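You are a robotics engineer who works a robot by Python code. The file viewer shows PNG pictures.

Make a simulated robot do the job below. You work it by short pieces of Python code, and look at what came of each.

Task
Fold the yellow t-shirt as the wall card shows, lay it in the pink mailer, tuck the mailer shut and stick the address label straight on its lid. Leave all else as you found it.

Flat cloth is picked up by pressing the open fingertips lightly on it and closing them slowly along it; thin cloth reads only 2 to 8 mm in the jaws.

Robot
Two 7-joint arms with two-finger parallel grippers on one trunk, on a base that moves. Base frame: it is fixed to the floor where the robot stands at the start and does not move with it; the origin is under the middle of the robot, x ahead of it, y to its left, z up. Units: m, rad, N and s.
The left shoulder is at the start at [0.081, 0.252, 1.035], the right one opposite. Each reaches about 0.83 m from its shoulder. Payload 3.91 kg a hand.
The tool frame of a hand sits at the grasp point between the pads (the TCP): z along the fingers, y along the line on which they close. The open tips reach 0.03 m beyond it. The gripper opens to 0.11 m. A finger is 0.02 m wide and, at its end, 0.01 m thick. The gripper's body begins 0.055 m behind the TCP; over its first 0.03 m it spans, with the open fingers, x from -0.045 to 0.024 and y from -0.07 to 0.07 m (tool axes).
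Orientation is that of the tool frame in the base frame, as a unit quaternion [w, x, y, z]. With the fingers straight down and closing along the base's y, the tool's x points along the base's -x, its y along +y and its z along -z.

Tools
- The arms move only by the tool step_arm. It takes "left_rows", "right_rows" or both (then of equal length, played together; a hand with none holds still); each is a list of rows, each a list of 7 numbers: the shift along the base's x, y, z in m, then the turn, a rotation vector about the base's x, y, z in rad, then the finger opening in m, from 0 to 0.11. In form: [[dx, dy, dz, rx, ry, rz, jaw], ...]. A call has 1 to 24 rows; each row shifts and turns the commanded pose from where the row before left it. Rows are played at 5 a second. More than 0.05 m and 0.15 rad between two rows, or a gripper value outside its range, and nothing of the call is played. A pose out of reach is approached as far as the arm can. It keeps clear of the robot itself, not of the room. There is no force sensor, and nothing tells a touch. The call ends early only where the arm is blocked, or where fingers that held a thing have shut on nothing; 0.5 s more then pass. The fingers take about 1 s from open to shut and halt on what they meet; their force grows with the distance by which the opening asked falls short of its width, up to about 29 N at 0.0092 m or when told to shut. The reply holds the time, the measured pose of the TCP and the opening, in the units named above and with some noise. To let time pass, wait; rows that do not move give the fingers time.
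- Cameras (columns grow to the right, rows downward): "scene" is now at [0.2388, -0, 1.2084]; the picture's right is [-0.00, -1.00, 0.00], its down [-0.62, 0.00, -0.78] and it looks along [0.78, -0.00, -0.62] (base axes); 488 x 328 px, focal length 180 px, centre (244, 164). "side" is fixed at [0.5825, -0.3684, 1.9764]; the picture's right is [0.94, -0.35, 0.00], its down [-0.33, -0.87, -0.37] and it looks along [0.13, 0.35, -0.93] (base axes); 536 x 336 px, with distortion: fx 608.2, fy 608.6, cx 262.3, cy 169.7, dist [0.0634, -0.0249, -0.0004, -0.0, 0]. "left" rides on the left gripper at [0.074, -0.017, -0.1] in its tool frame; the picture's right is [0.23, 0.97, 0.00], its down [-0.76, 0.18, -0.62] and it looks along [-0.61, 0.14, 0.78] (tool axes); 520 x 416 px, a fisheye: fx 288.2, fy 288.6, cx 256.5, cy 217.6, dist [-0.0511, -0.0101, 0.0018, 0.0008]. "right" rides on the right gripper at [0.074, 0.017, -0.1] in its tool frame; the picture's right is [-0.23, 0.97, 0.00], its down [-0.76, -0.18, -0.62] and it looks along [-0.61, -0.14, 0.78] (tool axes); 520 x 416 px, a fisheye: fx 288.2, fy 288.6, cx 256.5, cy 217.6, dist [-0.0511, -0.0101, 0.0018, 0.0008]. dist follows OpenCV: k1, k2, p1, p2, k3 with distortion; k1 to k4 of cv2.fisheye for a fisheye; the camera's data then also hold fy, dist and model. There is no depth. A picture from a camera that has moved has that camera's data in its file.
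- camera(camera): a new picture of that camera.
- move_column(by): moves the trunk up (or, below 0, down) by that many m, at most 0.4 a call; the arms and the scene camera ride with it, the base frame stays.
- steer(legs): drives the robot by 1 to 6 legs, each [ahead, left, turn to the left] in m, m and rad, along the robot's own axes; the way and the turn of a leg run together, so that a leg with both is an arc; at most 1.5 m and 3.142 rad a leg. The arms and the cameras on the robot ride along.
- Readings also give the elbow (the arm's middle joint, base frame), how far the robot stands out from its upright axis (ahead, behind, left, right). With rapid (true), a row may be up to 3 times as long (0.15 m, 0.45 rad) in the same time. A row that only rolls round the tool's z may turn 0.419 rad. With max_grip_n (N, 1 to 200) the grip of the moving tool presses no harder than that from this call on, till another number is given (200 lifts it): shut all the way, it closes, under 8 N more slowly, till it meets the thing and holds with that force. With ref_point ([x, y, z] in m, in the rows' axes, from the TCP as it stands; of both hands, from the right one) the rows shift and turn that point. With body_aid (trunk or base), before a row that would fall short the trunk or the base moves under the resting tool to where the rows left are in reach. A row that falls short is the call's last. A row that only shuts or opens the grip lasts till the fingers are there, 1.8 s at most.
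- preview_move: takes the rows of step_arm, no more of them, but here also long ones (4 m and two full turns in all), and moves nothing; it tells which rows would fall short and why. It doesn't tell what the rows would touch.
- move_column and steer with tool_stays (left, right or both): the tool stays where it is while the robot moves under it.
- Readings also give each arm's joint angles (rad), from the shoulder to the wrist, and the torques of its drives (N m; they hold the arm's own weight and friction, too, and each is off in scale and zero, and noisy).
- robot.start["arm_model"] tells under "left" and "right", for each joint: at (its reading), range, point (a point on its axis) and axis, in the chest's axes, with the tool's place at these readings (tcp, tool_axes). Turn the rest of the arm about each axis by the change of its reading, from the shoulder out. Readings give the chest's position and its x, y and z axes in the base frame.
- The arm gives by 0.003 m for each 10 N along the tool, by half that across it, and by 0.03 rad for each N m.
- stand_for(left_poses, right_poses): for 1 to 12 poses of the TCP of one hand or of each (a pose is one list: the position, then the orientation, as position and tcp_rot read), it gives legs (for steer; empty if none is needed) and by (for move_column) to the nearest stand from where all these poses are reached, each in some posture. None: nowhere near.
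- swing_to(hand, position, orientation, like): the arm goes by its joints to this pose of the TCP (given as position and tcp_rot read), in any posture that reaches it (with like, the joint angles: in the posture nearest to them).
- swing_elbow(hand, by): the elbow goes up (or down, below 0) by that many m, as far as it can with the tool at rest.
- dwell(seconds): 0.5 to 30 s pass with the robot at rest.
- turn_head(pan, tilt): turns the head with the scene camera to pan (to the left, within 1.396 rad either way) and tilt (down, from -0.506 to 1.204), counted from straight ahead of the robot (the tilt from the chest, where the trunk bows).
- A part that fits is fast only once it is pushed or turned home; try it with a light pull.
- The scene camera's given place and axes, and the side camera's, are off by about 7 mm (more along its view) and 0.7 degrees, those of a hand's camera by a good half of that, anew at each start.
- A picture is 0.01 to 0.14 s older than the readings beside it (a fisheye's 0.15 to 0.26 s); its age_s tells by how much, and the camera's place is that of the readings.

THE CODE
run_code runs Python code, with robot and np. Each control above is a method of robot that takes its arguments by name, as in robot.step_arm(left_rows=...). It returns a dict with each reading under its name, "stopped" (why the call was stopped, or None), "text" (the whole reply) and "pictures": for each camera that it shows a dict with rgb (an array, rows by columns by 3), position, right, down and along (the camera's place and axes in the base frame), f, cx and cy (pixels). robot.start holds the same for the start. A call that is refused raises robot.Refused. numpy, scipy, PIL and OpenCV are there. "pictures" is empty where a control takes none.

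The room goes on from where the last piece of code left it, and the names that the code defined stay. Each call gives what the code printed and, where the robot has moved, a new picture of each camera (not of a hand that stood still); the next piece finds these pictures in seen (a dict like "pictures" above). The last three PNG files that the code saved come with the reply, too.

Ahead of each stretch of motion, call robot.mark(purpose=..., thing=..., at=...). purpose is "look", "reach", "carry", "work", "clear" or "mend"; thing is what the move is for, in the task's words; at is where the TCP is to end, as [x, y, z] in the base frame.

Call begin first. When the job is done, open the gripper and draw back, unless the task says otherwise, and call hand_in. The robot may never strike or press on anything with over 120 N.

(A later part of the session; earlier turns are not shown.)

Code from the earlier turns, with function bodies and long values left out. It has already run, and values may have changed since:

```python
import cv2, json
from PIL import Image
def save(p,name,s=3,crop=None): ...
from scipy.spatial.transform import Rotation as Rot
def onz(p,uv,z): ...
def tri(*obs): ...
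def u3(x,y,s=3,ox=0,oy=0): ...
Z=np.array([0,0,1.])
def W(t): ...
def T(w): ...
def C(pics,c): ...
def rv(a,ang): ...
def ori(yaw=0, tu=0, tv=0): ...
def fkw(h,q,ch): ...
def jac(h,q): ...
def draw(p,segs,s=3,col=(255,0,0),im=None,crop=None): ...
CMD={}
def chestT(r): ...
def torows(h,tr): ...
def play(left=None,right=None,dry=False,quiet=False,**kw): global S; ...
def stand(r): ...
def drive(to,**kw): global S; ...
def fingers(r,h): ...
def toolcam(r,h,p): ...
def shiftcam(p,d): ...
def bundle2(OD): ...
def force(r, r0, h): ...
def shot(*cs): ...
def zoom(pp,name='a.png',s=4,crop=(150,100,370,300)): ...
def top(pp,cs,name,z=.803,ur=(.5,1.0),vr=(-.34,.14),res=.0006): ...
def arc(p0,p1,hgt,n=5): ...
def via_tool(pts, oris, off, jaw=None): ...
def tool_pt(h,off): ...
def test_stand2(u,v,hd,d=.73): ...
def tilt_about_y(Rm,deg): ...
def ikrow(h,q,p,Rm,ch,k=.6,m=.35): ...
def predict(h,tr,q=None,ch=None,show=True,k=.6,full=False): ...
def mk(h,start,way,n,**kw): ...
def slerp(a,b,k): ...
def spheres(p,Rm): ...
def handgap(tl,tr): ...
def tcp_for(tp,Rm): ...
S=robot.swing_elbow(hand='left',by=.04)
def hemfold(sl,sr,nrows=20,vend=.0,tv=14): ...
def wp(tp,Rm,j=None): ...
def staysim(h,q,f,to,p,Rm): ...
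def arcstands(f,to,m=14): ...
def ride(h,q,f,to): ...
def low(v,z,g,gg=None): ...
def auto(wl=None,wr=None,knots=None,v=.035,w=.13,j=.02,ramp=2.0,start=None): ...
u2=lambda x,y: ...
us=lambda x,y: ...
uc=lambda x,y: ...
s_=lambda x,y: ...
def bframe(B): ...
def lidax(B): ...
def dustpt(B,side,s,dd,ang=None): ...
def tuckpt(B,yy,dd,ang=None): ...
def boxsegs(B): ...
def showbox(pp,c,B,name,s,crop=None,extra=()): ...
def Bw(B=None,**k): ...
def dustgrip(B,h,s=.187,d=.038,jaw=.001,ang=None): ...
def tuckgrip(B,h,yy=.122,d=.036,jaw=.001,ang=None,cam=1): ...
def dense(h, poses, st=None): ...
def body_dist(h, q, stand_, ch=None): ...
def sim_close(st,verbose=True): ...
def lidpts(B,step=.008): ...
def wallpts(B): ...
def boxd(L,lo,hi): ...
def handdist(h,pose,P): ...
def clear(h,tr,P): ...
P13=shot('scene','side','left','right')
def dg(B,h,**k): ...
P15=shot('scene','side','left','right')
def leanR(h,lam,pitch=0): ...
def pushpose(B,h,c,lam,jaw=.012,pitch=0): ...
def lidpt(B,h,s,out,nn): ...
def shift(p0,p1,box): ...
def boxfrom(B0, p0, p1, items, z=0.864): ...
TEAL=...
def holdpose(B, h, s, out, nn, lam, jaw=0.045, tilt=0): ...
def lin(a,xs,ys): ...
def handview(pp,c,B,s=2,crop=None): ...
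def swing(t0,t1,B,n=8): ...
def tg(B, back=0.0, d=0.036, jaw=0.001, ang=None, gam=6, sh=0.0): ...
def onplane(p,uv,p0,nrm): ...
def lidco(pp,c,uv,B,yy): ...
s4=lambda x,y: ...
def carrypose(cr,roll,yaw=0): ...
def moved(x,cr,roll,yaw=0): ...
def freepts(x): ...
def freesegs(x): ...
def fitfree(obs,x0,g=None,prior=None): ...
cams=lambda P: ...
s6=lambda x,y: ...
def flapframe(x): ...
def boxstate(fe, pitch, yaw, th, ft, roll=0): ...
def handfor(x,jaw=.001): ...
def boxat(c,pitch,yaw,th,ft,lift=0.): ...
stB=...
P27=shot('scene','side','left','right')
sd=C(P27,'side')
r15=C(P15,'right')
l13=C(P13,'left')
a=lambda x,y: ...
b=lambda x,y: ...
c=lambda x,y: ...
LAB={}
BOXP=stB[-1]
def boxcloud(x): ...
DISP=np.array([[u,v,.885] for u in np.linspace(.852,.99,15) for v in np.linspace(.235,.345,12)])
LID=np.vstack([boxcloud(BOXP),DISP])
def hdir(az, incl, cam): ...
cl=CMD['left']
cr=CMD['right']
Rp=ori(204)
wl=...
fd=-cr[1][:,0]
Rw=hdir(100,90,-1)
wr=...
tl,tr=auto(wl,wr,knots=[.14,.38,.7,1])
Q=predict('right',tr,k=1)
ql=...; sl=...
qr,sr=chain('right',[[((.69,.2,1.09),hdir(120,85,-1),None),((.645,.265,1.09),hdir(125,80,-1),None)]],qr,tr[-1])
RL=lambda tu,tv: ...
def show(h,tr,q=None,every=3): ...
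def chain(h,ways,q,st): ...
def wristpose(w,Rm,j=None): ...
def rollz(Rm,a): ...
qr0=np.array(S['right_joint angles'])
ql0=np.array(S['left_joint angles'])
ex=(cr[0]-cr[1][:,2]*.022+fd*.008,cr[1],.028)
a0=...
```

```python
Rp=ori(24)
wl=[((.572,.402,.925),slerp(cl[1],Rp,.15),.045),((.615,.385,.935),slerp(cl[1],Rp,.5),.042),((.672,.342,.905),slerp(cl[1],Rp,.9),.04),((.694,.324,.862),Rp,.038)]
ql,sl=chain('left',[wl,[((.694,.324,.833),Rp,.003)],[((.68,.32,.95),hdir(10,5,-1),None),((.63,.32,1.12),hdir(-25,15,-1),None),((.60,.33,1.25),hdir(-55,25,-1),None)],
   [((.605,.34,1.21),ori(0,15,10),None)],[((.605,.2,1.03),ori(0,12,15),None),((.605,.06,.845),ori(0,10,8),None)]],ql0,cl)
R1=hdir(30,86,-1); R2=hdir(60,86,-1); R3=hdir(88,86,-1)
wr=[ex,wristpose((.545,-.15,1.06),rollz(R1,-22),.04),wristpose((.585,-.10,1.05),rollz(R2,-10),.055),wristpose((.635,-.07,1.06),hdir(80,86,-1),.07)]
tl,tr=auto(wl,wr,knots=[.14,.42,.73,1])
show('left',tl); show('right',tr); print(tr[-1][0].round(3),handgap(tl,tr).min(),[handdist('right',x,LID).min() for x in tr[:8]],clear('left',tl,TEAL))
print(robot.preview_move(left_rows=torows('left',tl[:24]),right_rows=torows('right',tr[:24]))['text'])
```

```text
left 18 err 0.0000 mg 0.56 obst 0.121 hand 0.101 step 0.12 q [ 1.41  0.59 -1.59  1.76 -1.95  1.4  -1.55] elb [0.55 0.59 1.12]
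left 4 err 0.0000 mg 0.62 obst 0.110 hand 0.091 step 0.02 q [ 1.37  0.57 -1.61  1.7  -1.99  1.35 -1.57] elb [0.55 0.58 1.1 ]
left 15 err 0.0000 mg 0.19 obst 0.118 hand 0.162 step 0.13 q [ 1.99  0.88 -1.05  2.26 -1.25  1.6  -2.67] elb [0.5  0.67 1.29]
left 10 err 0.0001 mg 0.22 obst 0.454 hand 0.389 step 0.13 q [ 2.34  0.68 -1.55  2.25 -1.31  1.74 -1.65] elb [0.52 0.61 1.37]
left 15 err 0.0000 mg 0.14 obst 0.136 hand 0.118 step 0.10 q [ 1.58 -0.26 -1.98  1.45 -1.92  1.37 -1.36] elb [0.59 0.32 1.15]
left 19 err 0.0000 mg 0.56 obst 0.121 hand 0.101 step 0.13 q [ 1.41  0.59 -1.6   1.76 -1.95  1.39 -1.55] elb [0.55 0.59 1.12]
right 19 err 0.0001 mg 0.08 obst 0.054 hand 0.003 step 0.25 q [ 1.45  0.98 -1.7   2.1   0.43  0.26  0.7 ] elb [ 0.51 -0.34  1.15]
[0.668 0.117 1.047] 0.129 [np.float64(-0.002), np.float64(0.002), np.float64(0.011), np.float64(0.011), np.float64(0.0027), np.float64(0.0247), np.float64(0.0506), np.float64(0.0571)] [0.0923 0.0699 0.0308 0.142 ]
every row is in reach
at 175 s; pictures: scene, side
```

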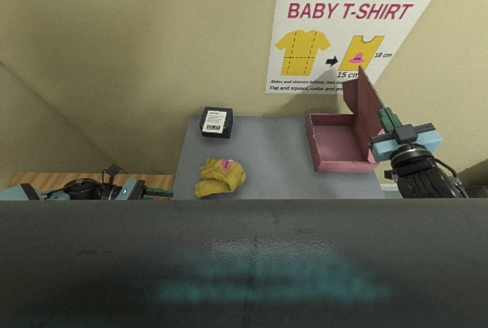

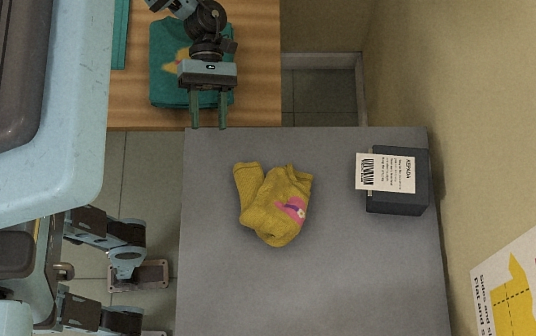

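```python
ex=(cr[0]-cr[1][:,2]*.02+fd*.016,cr[1],.03)
wr=[ex,wristpose((.54,-.15,1.078),rollz(hdir(28,86,-1),-22),.04),wristpose((.58,-.105,1.06),rollz(hdir(56,86,-1),-10),.055),wristpose((.63,-.085,1.06),hdir(78,86,-1),.07)]
tl,tr=auto(wl,wr,knots=[.2,.47,.75,1])
show('left',tl); show('right',tr); print(tr[-1][0].round(3),[float(handdist('right',x,LID).min()) for x in tr[:9]],[round(float(x[2]),3) for x in tr[:5]])
pv=robot.preview_move(left_rows=torows('left',tl[:24]),right_rows=torows('right',tr[:24]))['text']; print(pv)
if 'every row' in pv:
    robot.mark(purpose='mend',thing='yellow t-shirt',at=[float(x) for x in W(np.array([.694,.324,.833]))])
    play(tl,tr)
    P28=shot('scene','side','left','right')
    im=draw(C(P28,'left'),[[W(np.array([.694,.324,.803])+Rp@np.array([x,y,0])) for x,y in((-.01,s*.019),(.01,s*.019),(.01,s*.029),(-.01,s*.029),(-.01,s*.019))] for s in(-1,1)],3,crop=(60,0,460,300)); Image.fromarray(im).save('a.png')
    Image.fromarray(draw(C(P28,'scene'),freesegs(BOXP),6,col=(0,255,255),crop=(260,50,450,210))).save('b.png')
```

```text
left 19 err 0.0000 mg 0.56 obst 0.121 hand 0.101 step 0.13 q [ 1.41  0.59 -1.59  1.76 -1.95  1.39 -1.55] elb [0.55 0.59 1.12]
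right 19 err 0.0001 mg 0.07 obst 0.055 hand 0.005 step 0.29 q [ 1.44  1.03 -1.71  2.11  0.48  0.26  0.65] elb [ 0.5  -0.35  1.16]
[0.669 0.1   1.047] [-0.0027, 0.0012, 0.0109, 0.012, 0.0052, 0.0247, 0.0458, 0.0576, 0.0597] [0.006, 0.016, 0.029, 0.032, 0.033]
every row is in reach
left [0.6945 0.3223 0.8614] off [ 0.5 -1.7 -0.6] rot [-0.1  0.2 -0.3] gap 0.0391 q [ 1.42  0.59 -1.6   1.75 -1.94  1.4  -1.56] tau [16.02, 0.23, 7.4, 0.54, 0.22, -0.24, -0.07] elb [0.55 0.59 1.12]
right [0.6697 0.0997 1.0465] off [ 0.3 -0.7 -0.2] rot [-0.   0.2  0.2] gap 0.071 q [ 1.44  1.03 -1.71  2.11  0.47  0.27  0.66] tau [15.45, 4.24, 3.84, 2.36, 0.05, 0.59, 0.08] elb [ 0.5  -0.35  1.16]
at 180 s; pictures: scene, right, left, side, a.png, b.png
```

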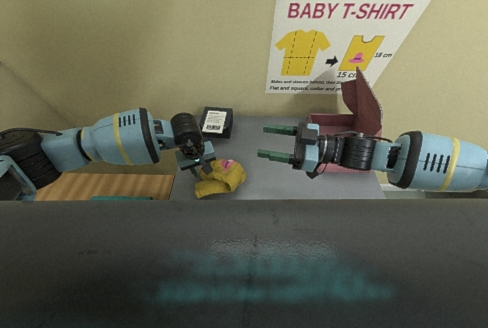

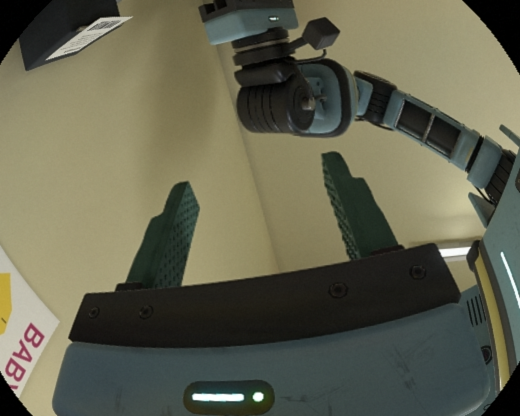

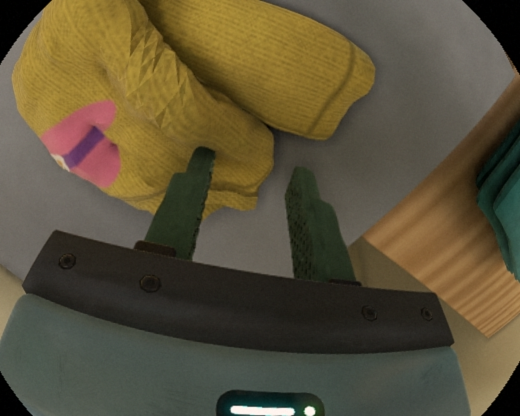

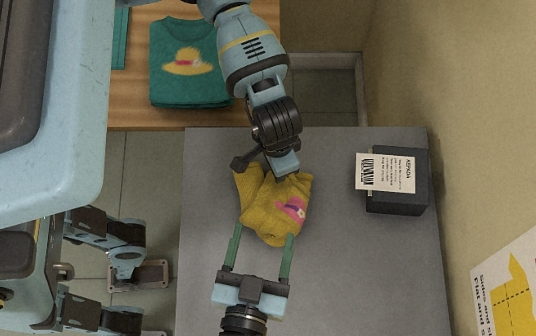

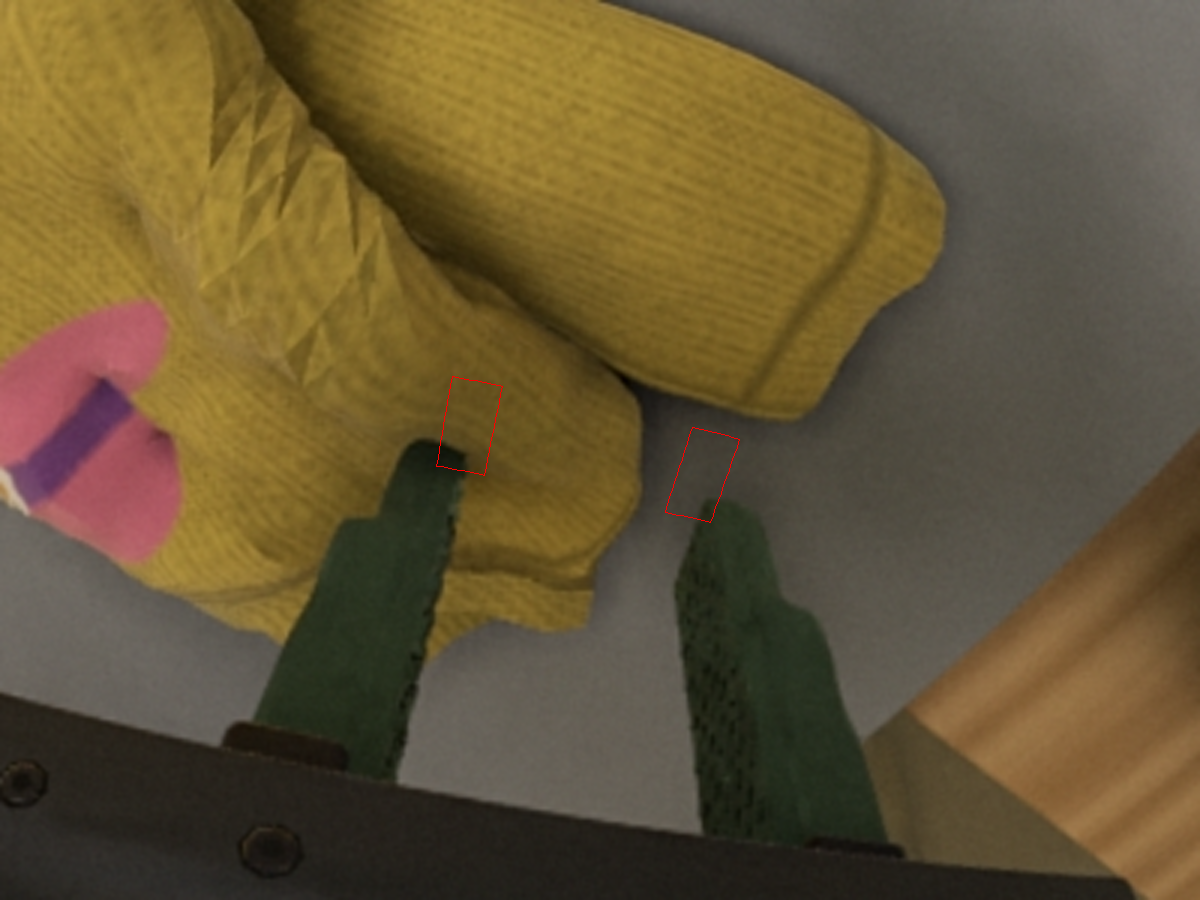

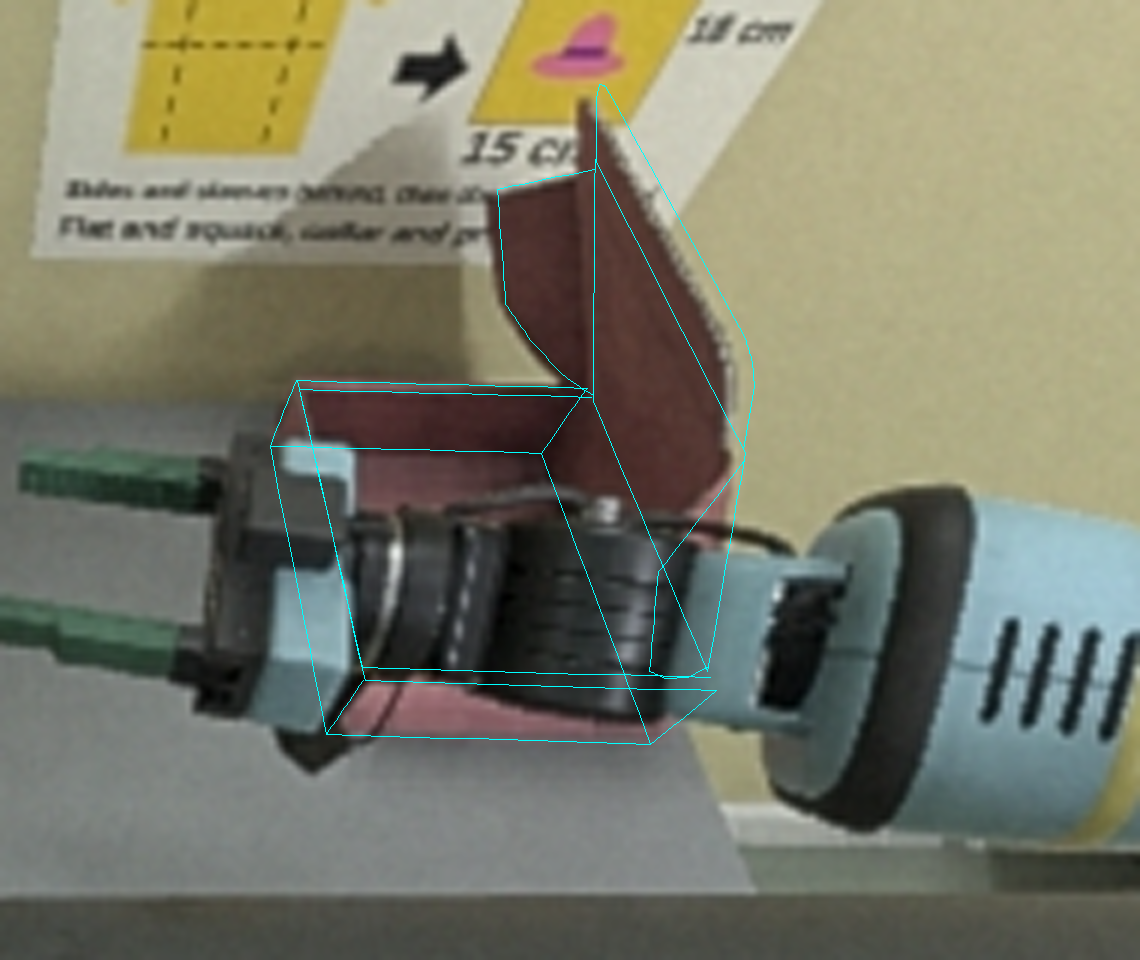

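```python
p=np.array([.692,.326,.8335])
_l=auto([(p+[0,0,.012],Rp,.039),(p,Rp,.039)],None,v=.012)[0]
for j in(.031,.023,.015,.008,0,0): _l.append([p,Rp,j])
play(_l,None)
tl,_=auto([((.688,.325,.87),hdir(22,1,-1),0.),((.68,.322,.94),hdir(12,5,-1),0.)],None,v=.022)
play(tl,None)
P29=shot('scene','side','left','right')
save(P29['left'],'a.png',2); save(P29['side'],'b.png',5,(190,90,380,290)); save(P29['scene'],'c.png',6,(140,90,310,210))
```

```text
left [0.6922 0.3244 0.8342] off [ 0.2 -1.6  0.7] rot [ 0.1  0.1 -0.3] gap 0.0039 q [ 1.38  0.58 -1.62  1.71 -1.98  1.35 -1.57] tau [14.43, 0.0, 5.97, 0.31, 0.13, -0.14, -0.08] elb [0.55 0.58 1.1 ]
left [0.6798 0.3199 0.9395] off [-0.2 -2.1 -0.5] rot [ 0.2  0.1 -0.1] gap 0.0038 q [ 1.56  0.64 -1.58  1.97 -1.92  1.5  -1.62] tau [15.22, -0.32, 7.7, -0.04, 0.11, -0.17, -0.13] elb [0.56 0.6  1.16]
at 186 s; pictures: scene, left, side, a.png, b.png, c.png
```

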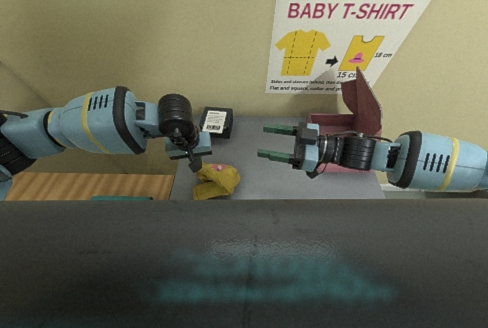

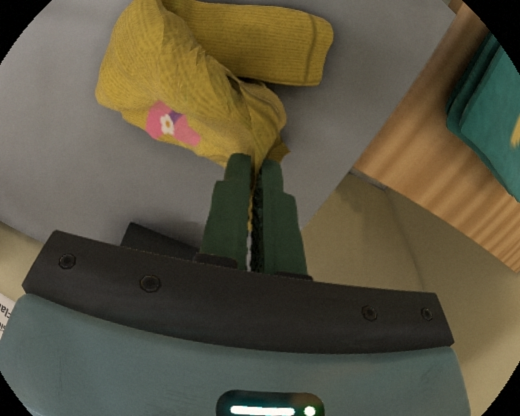

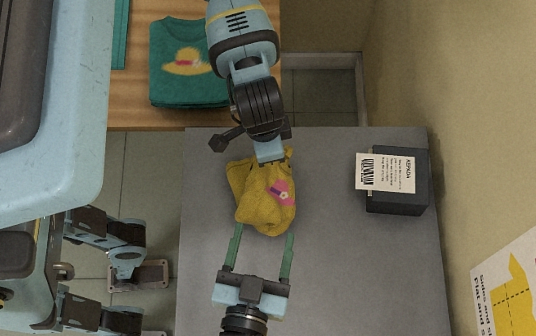

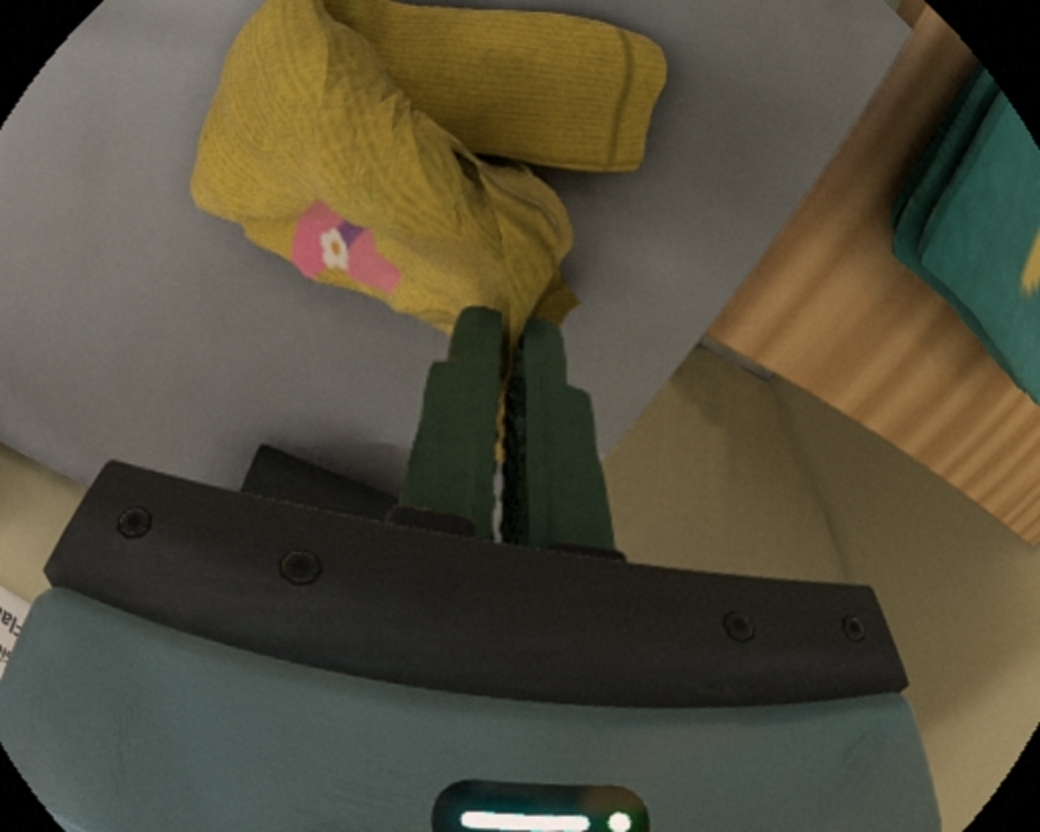

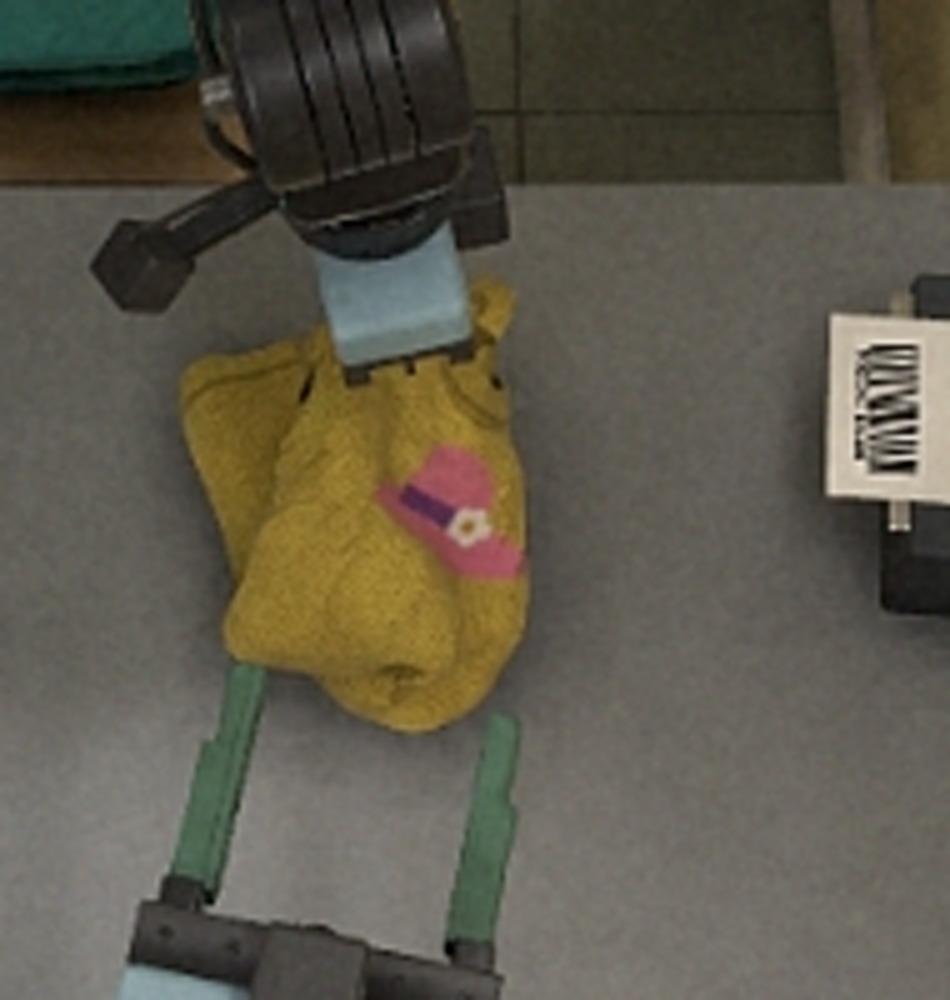

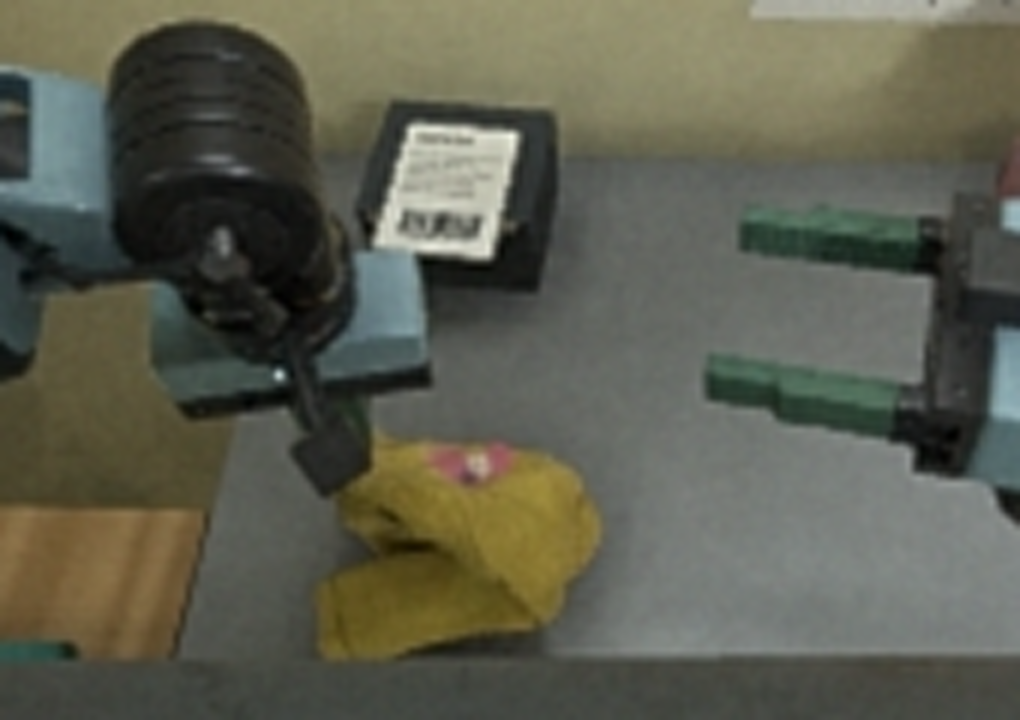

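```python
tl,_=auto([((.655,.315,1.06),hdir(-10,11,-1),0.),((.625,.32,1.18),hdir(-38,20,-1),0.),((.61,.33,1.26),hdir(-55,25,-1),0.)],None,v=.03)
show('left',tl); print(robot.preview_move(left_rows=torows('left',tl))['text'])
play(tl,None)
S=robot.dwell(seconds=1.0)
P30=shot('scene','side','left','right')
save(P30['right'],'a.png',2); save(P30['side'],'b.png',5,(150,20,380,260)); save(P30['scene'],'c.png',5,(80,30,320,210))
```

```text
left 13 err 0.0000 mg 0.22 obst 0.204 hand 0.221 step 0.12 q [ 2.01  0.87 -1.06  2.21 -1.24  1.61 -2.69] elb [0.51 0.66 1.29]
every row is in reach
left [0.6102 0.3289 1.2598] off [ 0.2 -1.1 -0.2] rot [ 0.4  0.1 -0.2] gap 0.0038 q [ 2.02  0.86 -1.06  2.2  -1.24  1.61 -2.69] tau [12.21, -2.52, 6.38, -4.52, -0.11, -0.54, -0.07] elb [0.51 0.66 1.29]
at 191 s; pictures: scene, left, side, a.png, b.png, c.png
```

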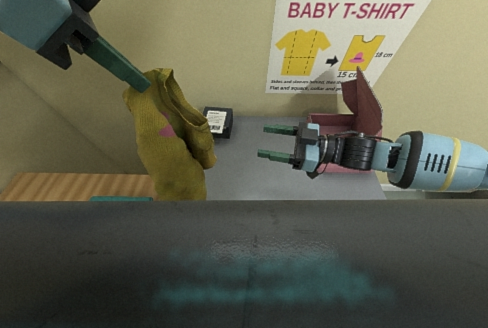

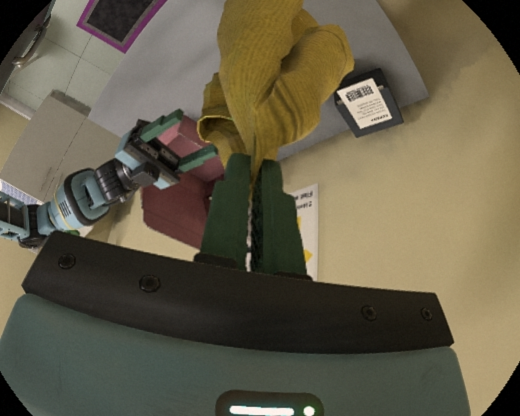

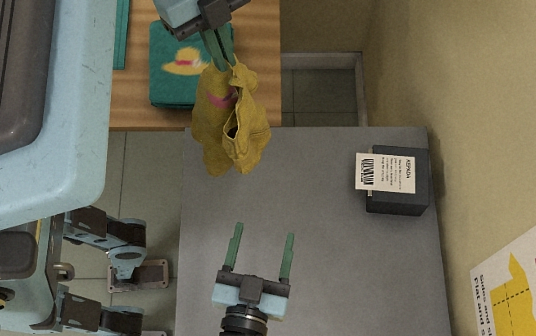

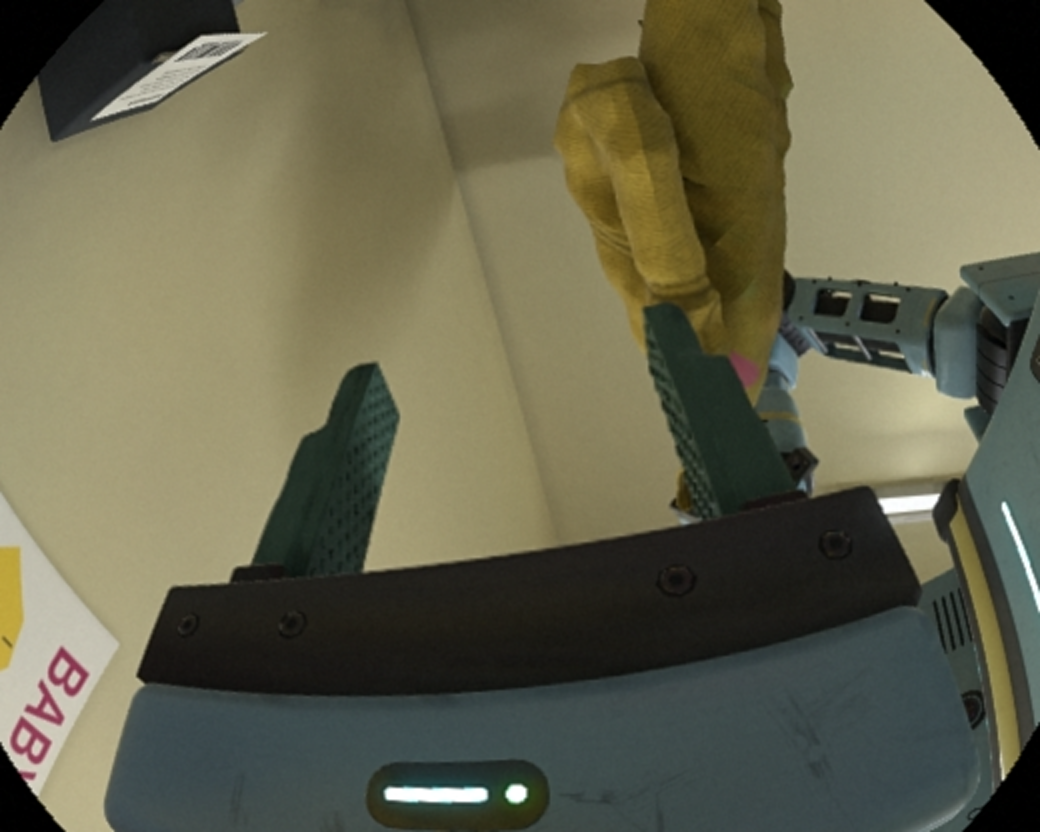

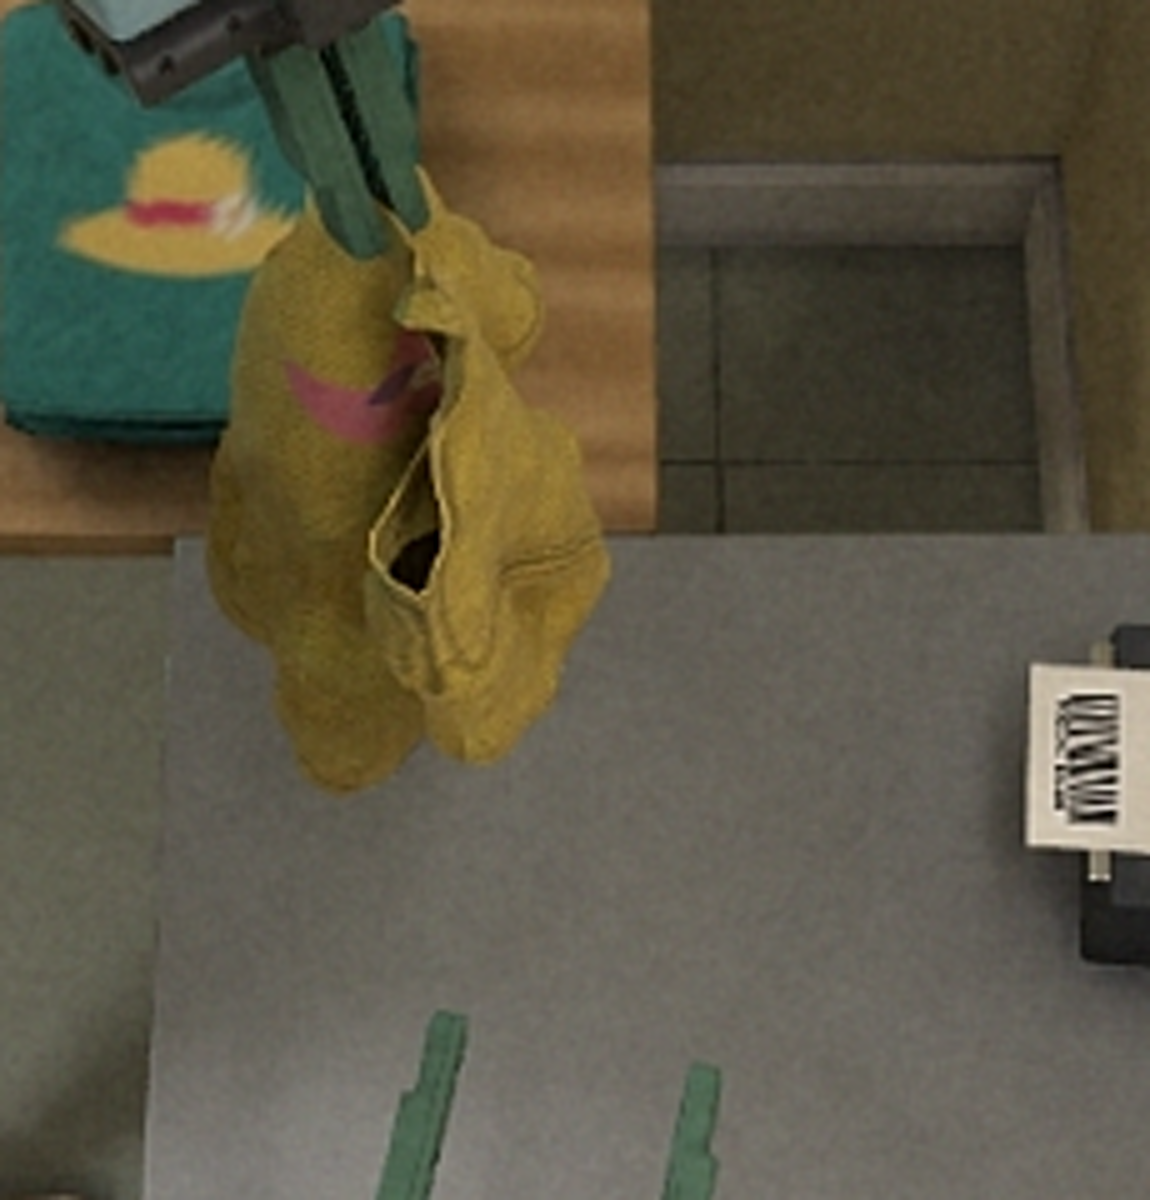

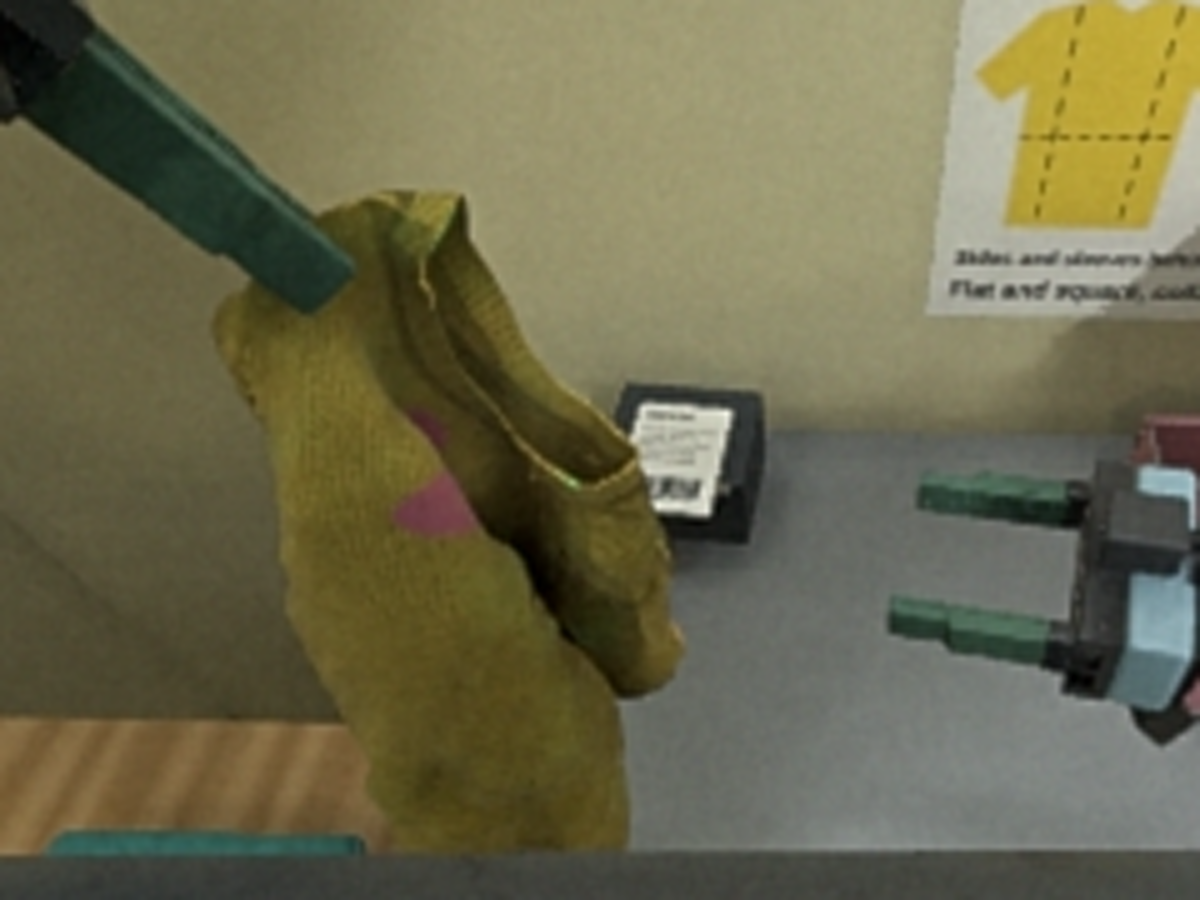

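```python
def enh(p,name,s,crop,g=1.):
    im=p['rgb'][crop[1]:crop[3],crop[0]:crop[2]].astype(np.float32); lo,hi=np.percentile(im,1),np.percentile(im,99.7); im=(np.clip((im-lo)/(hi-lo),0,1)**g*255).astype(np.uint8)
    Image.fromarray(cv2.resize(im,None,fx=s,fy=s,interpolation=cv2.INTER_CUBIC)).save(name)
def avgshot(c,n=4):
    ps=[robot.camera(camera=c)['pictures'][c] for _ in range(n)]; q=dict(ps[-1]); q['rgb']=np.mean([p['rgb'] for p in ps],0).astype(np.uint8); return q
P31={c:avgshot(c) for c in('scene','side','left','right')}
enh(P31['right'],'a.png',6,(255,0,420,200),.8); enh(P31['side'],'b.png',11,(195,75,285,185),.9); enh(P31['scene'],'c.png',10,(135,60,235,180),.8)
```

```text
at 191 s; pictures: a.png, b.png, c.png
```

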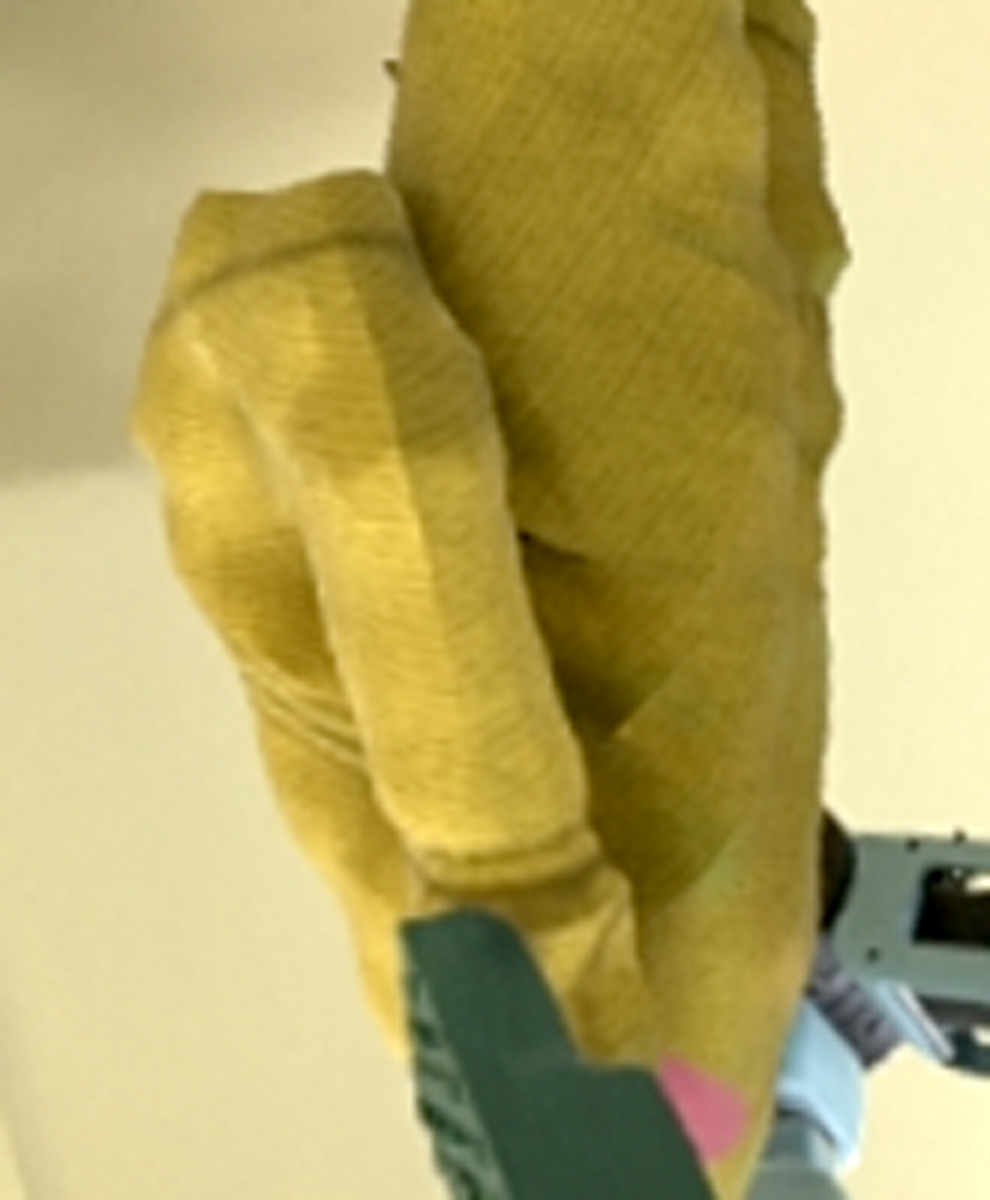

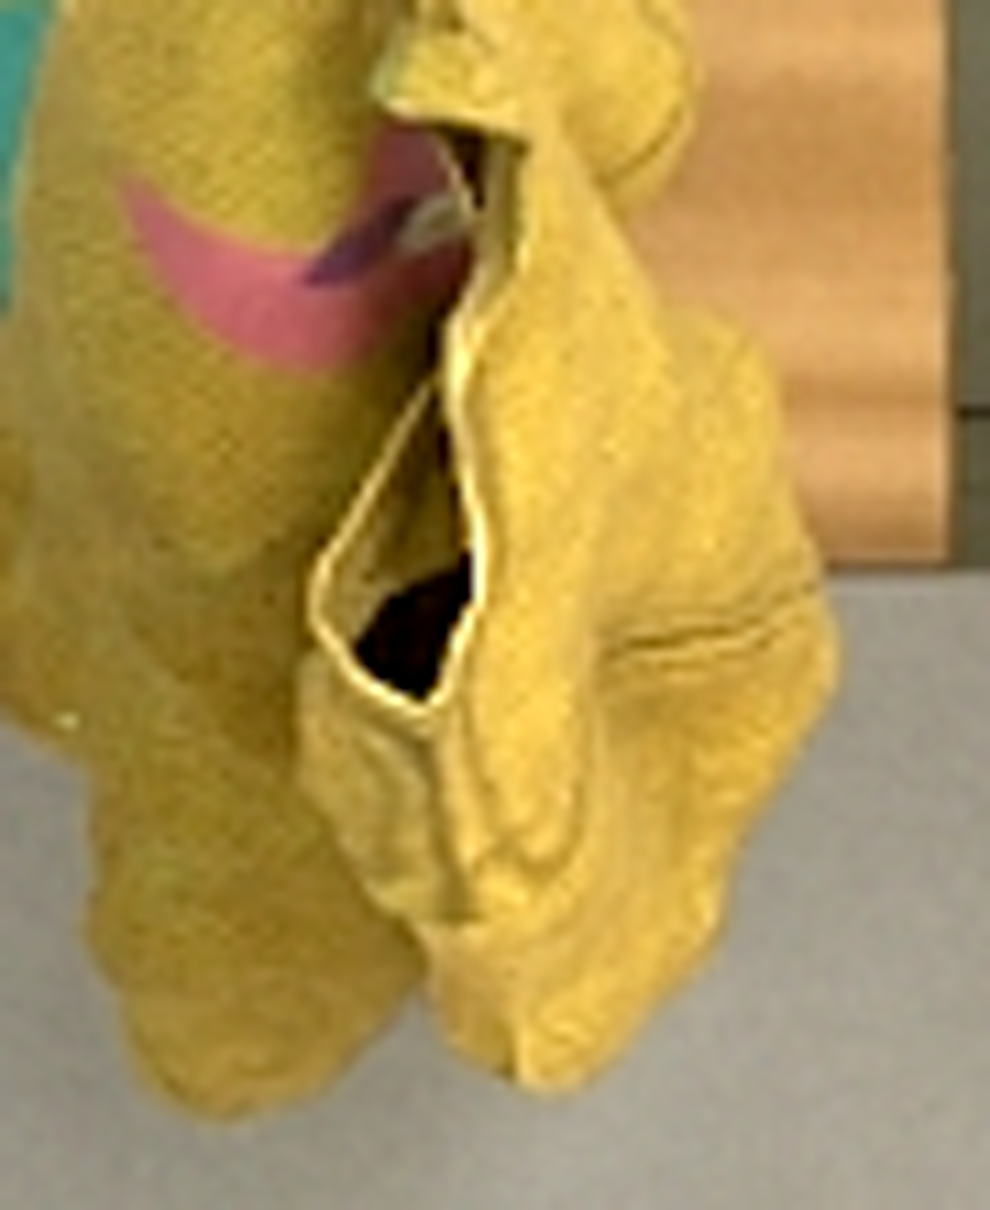

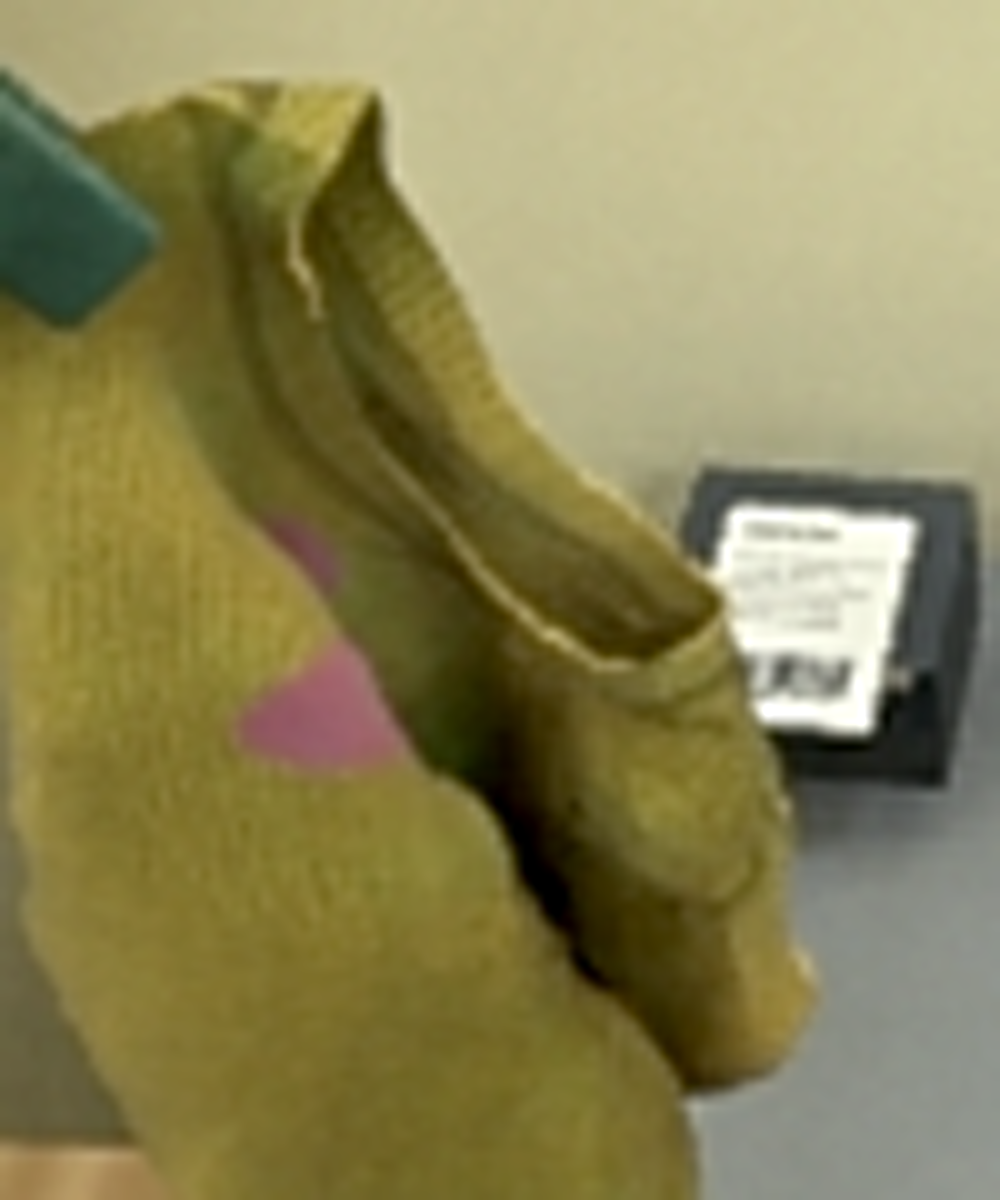

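```python
sd,sc,rc=C(P31,'side'),C(P31,'scene'),C(P31,'right'); a=lambda x,y:u3(x,y,11,195,75); b=lambda x,y:u3(x,y,10,135,60); c=lambda x,y:u3(x,y,6,255,0)
PT={}
for nm,ob in(('neck1',[(sd,a(520,135)),(sc,b(375,92))]),('neck2',[(sd,a(430,715)),(sc,b(720,605))]),('front collar',[(sd,a(315,610)),(sc,b(605,665))]),('seam',[(sd,a(470,915)),(sc,b(772,860)),(rc,c(510,880))]),('seam front',[(sd,a(380,890)),(sc,b(700,900)),(rc,c(590,835))]),
              ('sleeve knee',[(sd,a(520,1070)),(rc,c(385,400))]),('cuff',[(sc,b(760,1070)),(rc,c(375,175))]),('print tip',[(sd,a(120,178)),(sc,b(238,725))]),('back seam',[(sd,a(815,595)),(rc,c(240,660))])):
    X,e=tri(*ob); PT[nm]=T(X); print(nm,T(X).round(3),e)
print('left tip',tool_pt('left',(0,0,.025)).round(3))
```

```text
neck1 [0.642 0.28  1.241] [array([-0.1, -0.6]), array([0.6, 0.2])]
neck2 [0.628 0.241 1.153] [array([ 0.1, -1.1]), array([0.9, 0.4])]
front collar [0.612 0.259 1.153] [array([ 0.1, -2. ]), array([1.7, 0.6])]
seam [0.63  0.244 1.075] [array([ 0.1, -0.6]), array([ 0.5, -0.2]), array([ 0.6, -0.6])]
seam front [0.617 0.254 1.073] [array([ 0.5, -3.6]), array([2.6, 1. ]), array([-0., -0.])]
sleeve knee [0.636 0.248 1.001] [array([0.9, 0.1]), array([ 1.8, -0.1])]
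cuff [0.635 0.266 0.967] [array([-0. ,  1.2]), array([-2.8,  2.1])]
print tip [0.584 0.314 1.167] [array([-0. , -0.2]), array([0.2, 0.1])]
back seam [0.678 0.307 1.052] [array([-1.6, -0.2]), array([-2.4,  0.3])]
left tip [0.616 0.321 1.237]
at 191 s; pictures: none, as the robot has not moved
```

```python
Rg=hdir(84,88,-1); G2=np.array([.6295,.236,1.093])
_,tr=auto(None,[(G2-Rg[:,2]*.07+[.006,0,-.008],slerp(CMD['right'][1],Rg,.8),.064),(G2-Rg[:,2]*.035,Rg,.06),(G2,Rg,.056)],v=.025)
show('right',tr); print(robot.preview_move(right_rows=torows('right',tr))['text'])
play(None,tr)
P32=shot('scene','side','left','right')
save(P32['right'],'a.png',2); save(P32['side'],'b.png',7,(180,60,310,230)); save(P32['scene'],'c.png',7,(120,50,290,200))
```

```text
right 9 err 0.0000 mg 0.27 obst 0.086 hand 0.132 step 0.07 q [ 1.35  0.67 -1.49  2.16  0.52 -0.07  0.62] elb [ 0.56 -0.26  1.11]
every row is in reach
right [0.6298 0.2354 1.0931] off [ 0.3 -0.6  0.1] rot [-0.2  0.1 -0. ] gap 0.0574 q [ 1.35  0.67 -1.5   2.16  0.51 -0.07  0.63] tau [17.42, 3.74, 4.11, 2.72, -0.21, 0.63, 0.08] elb [ 0.56 -0.26  1.11]
at 194 s; pictures: scene, right, side, a.png, b.png, c.png
```

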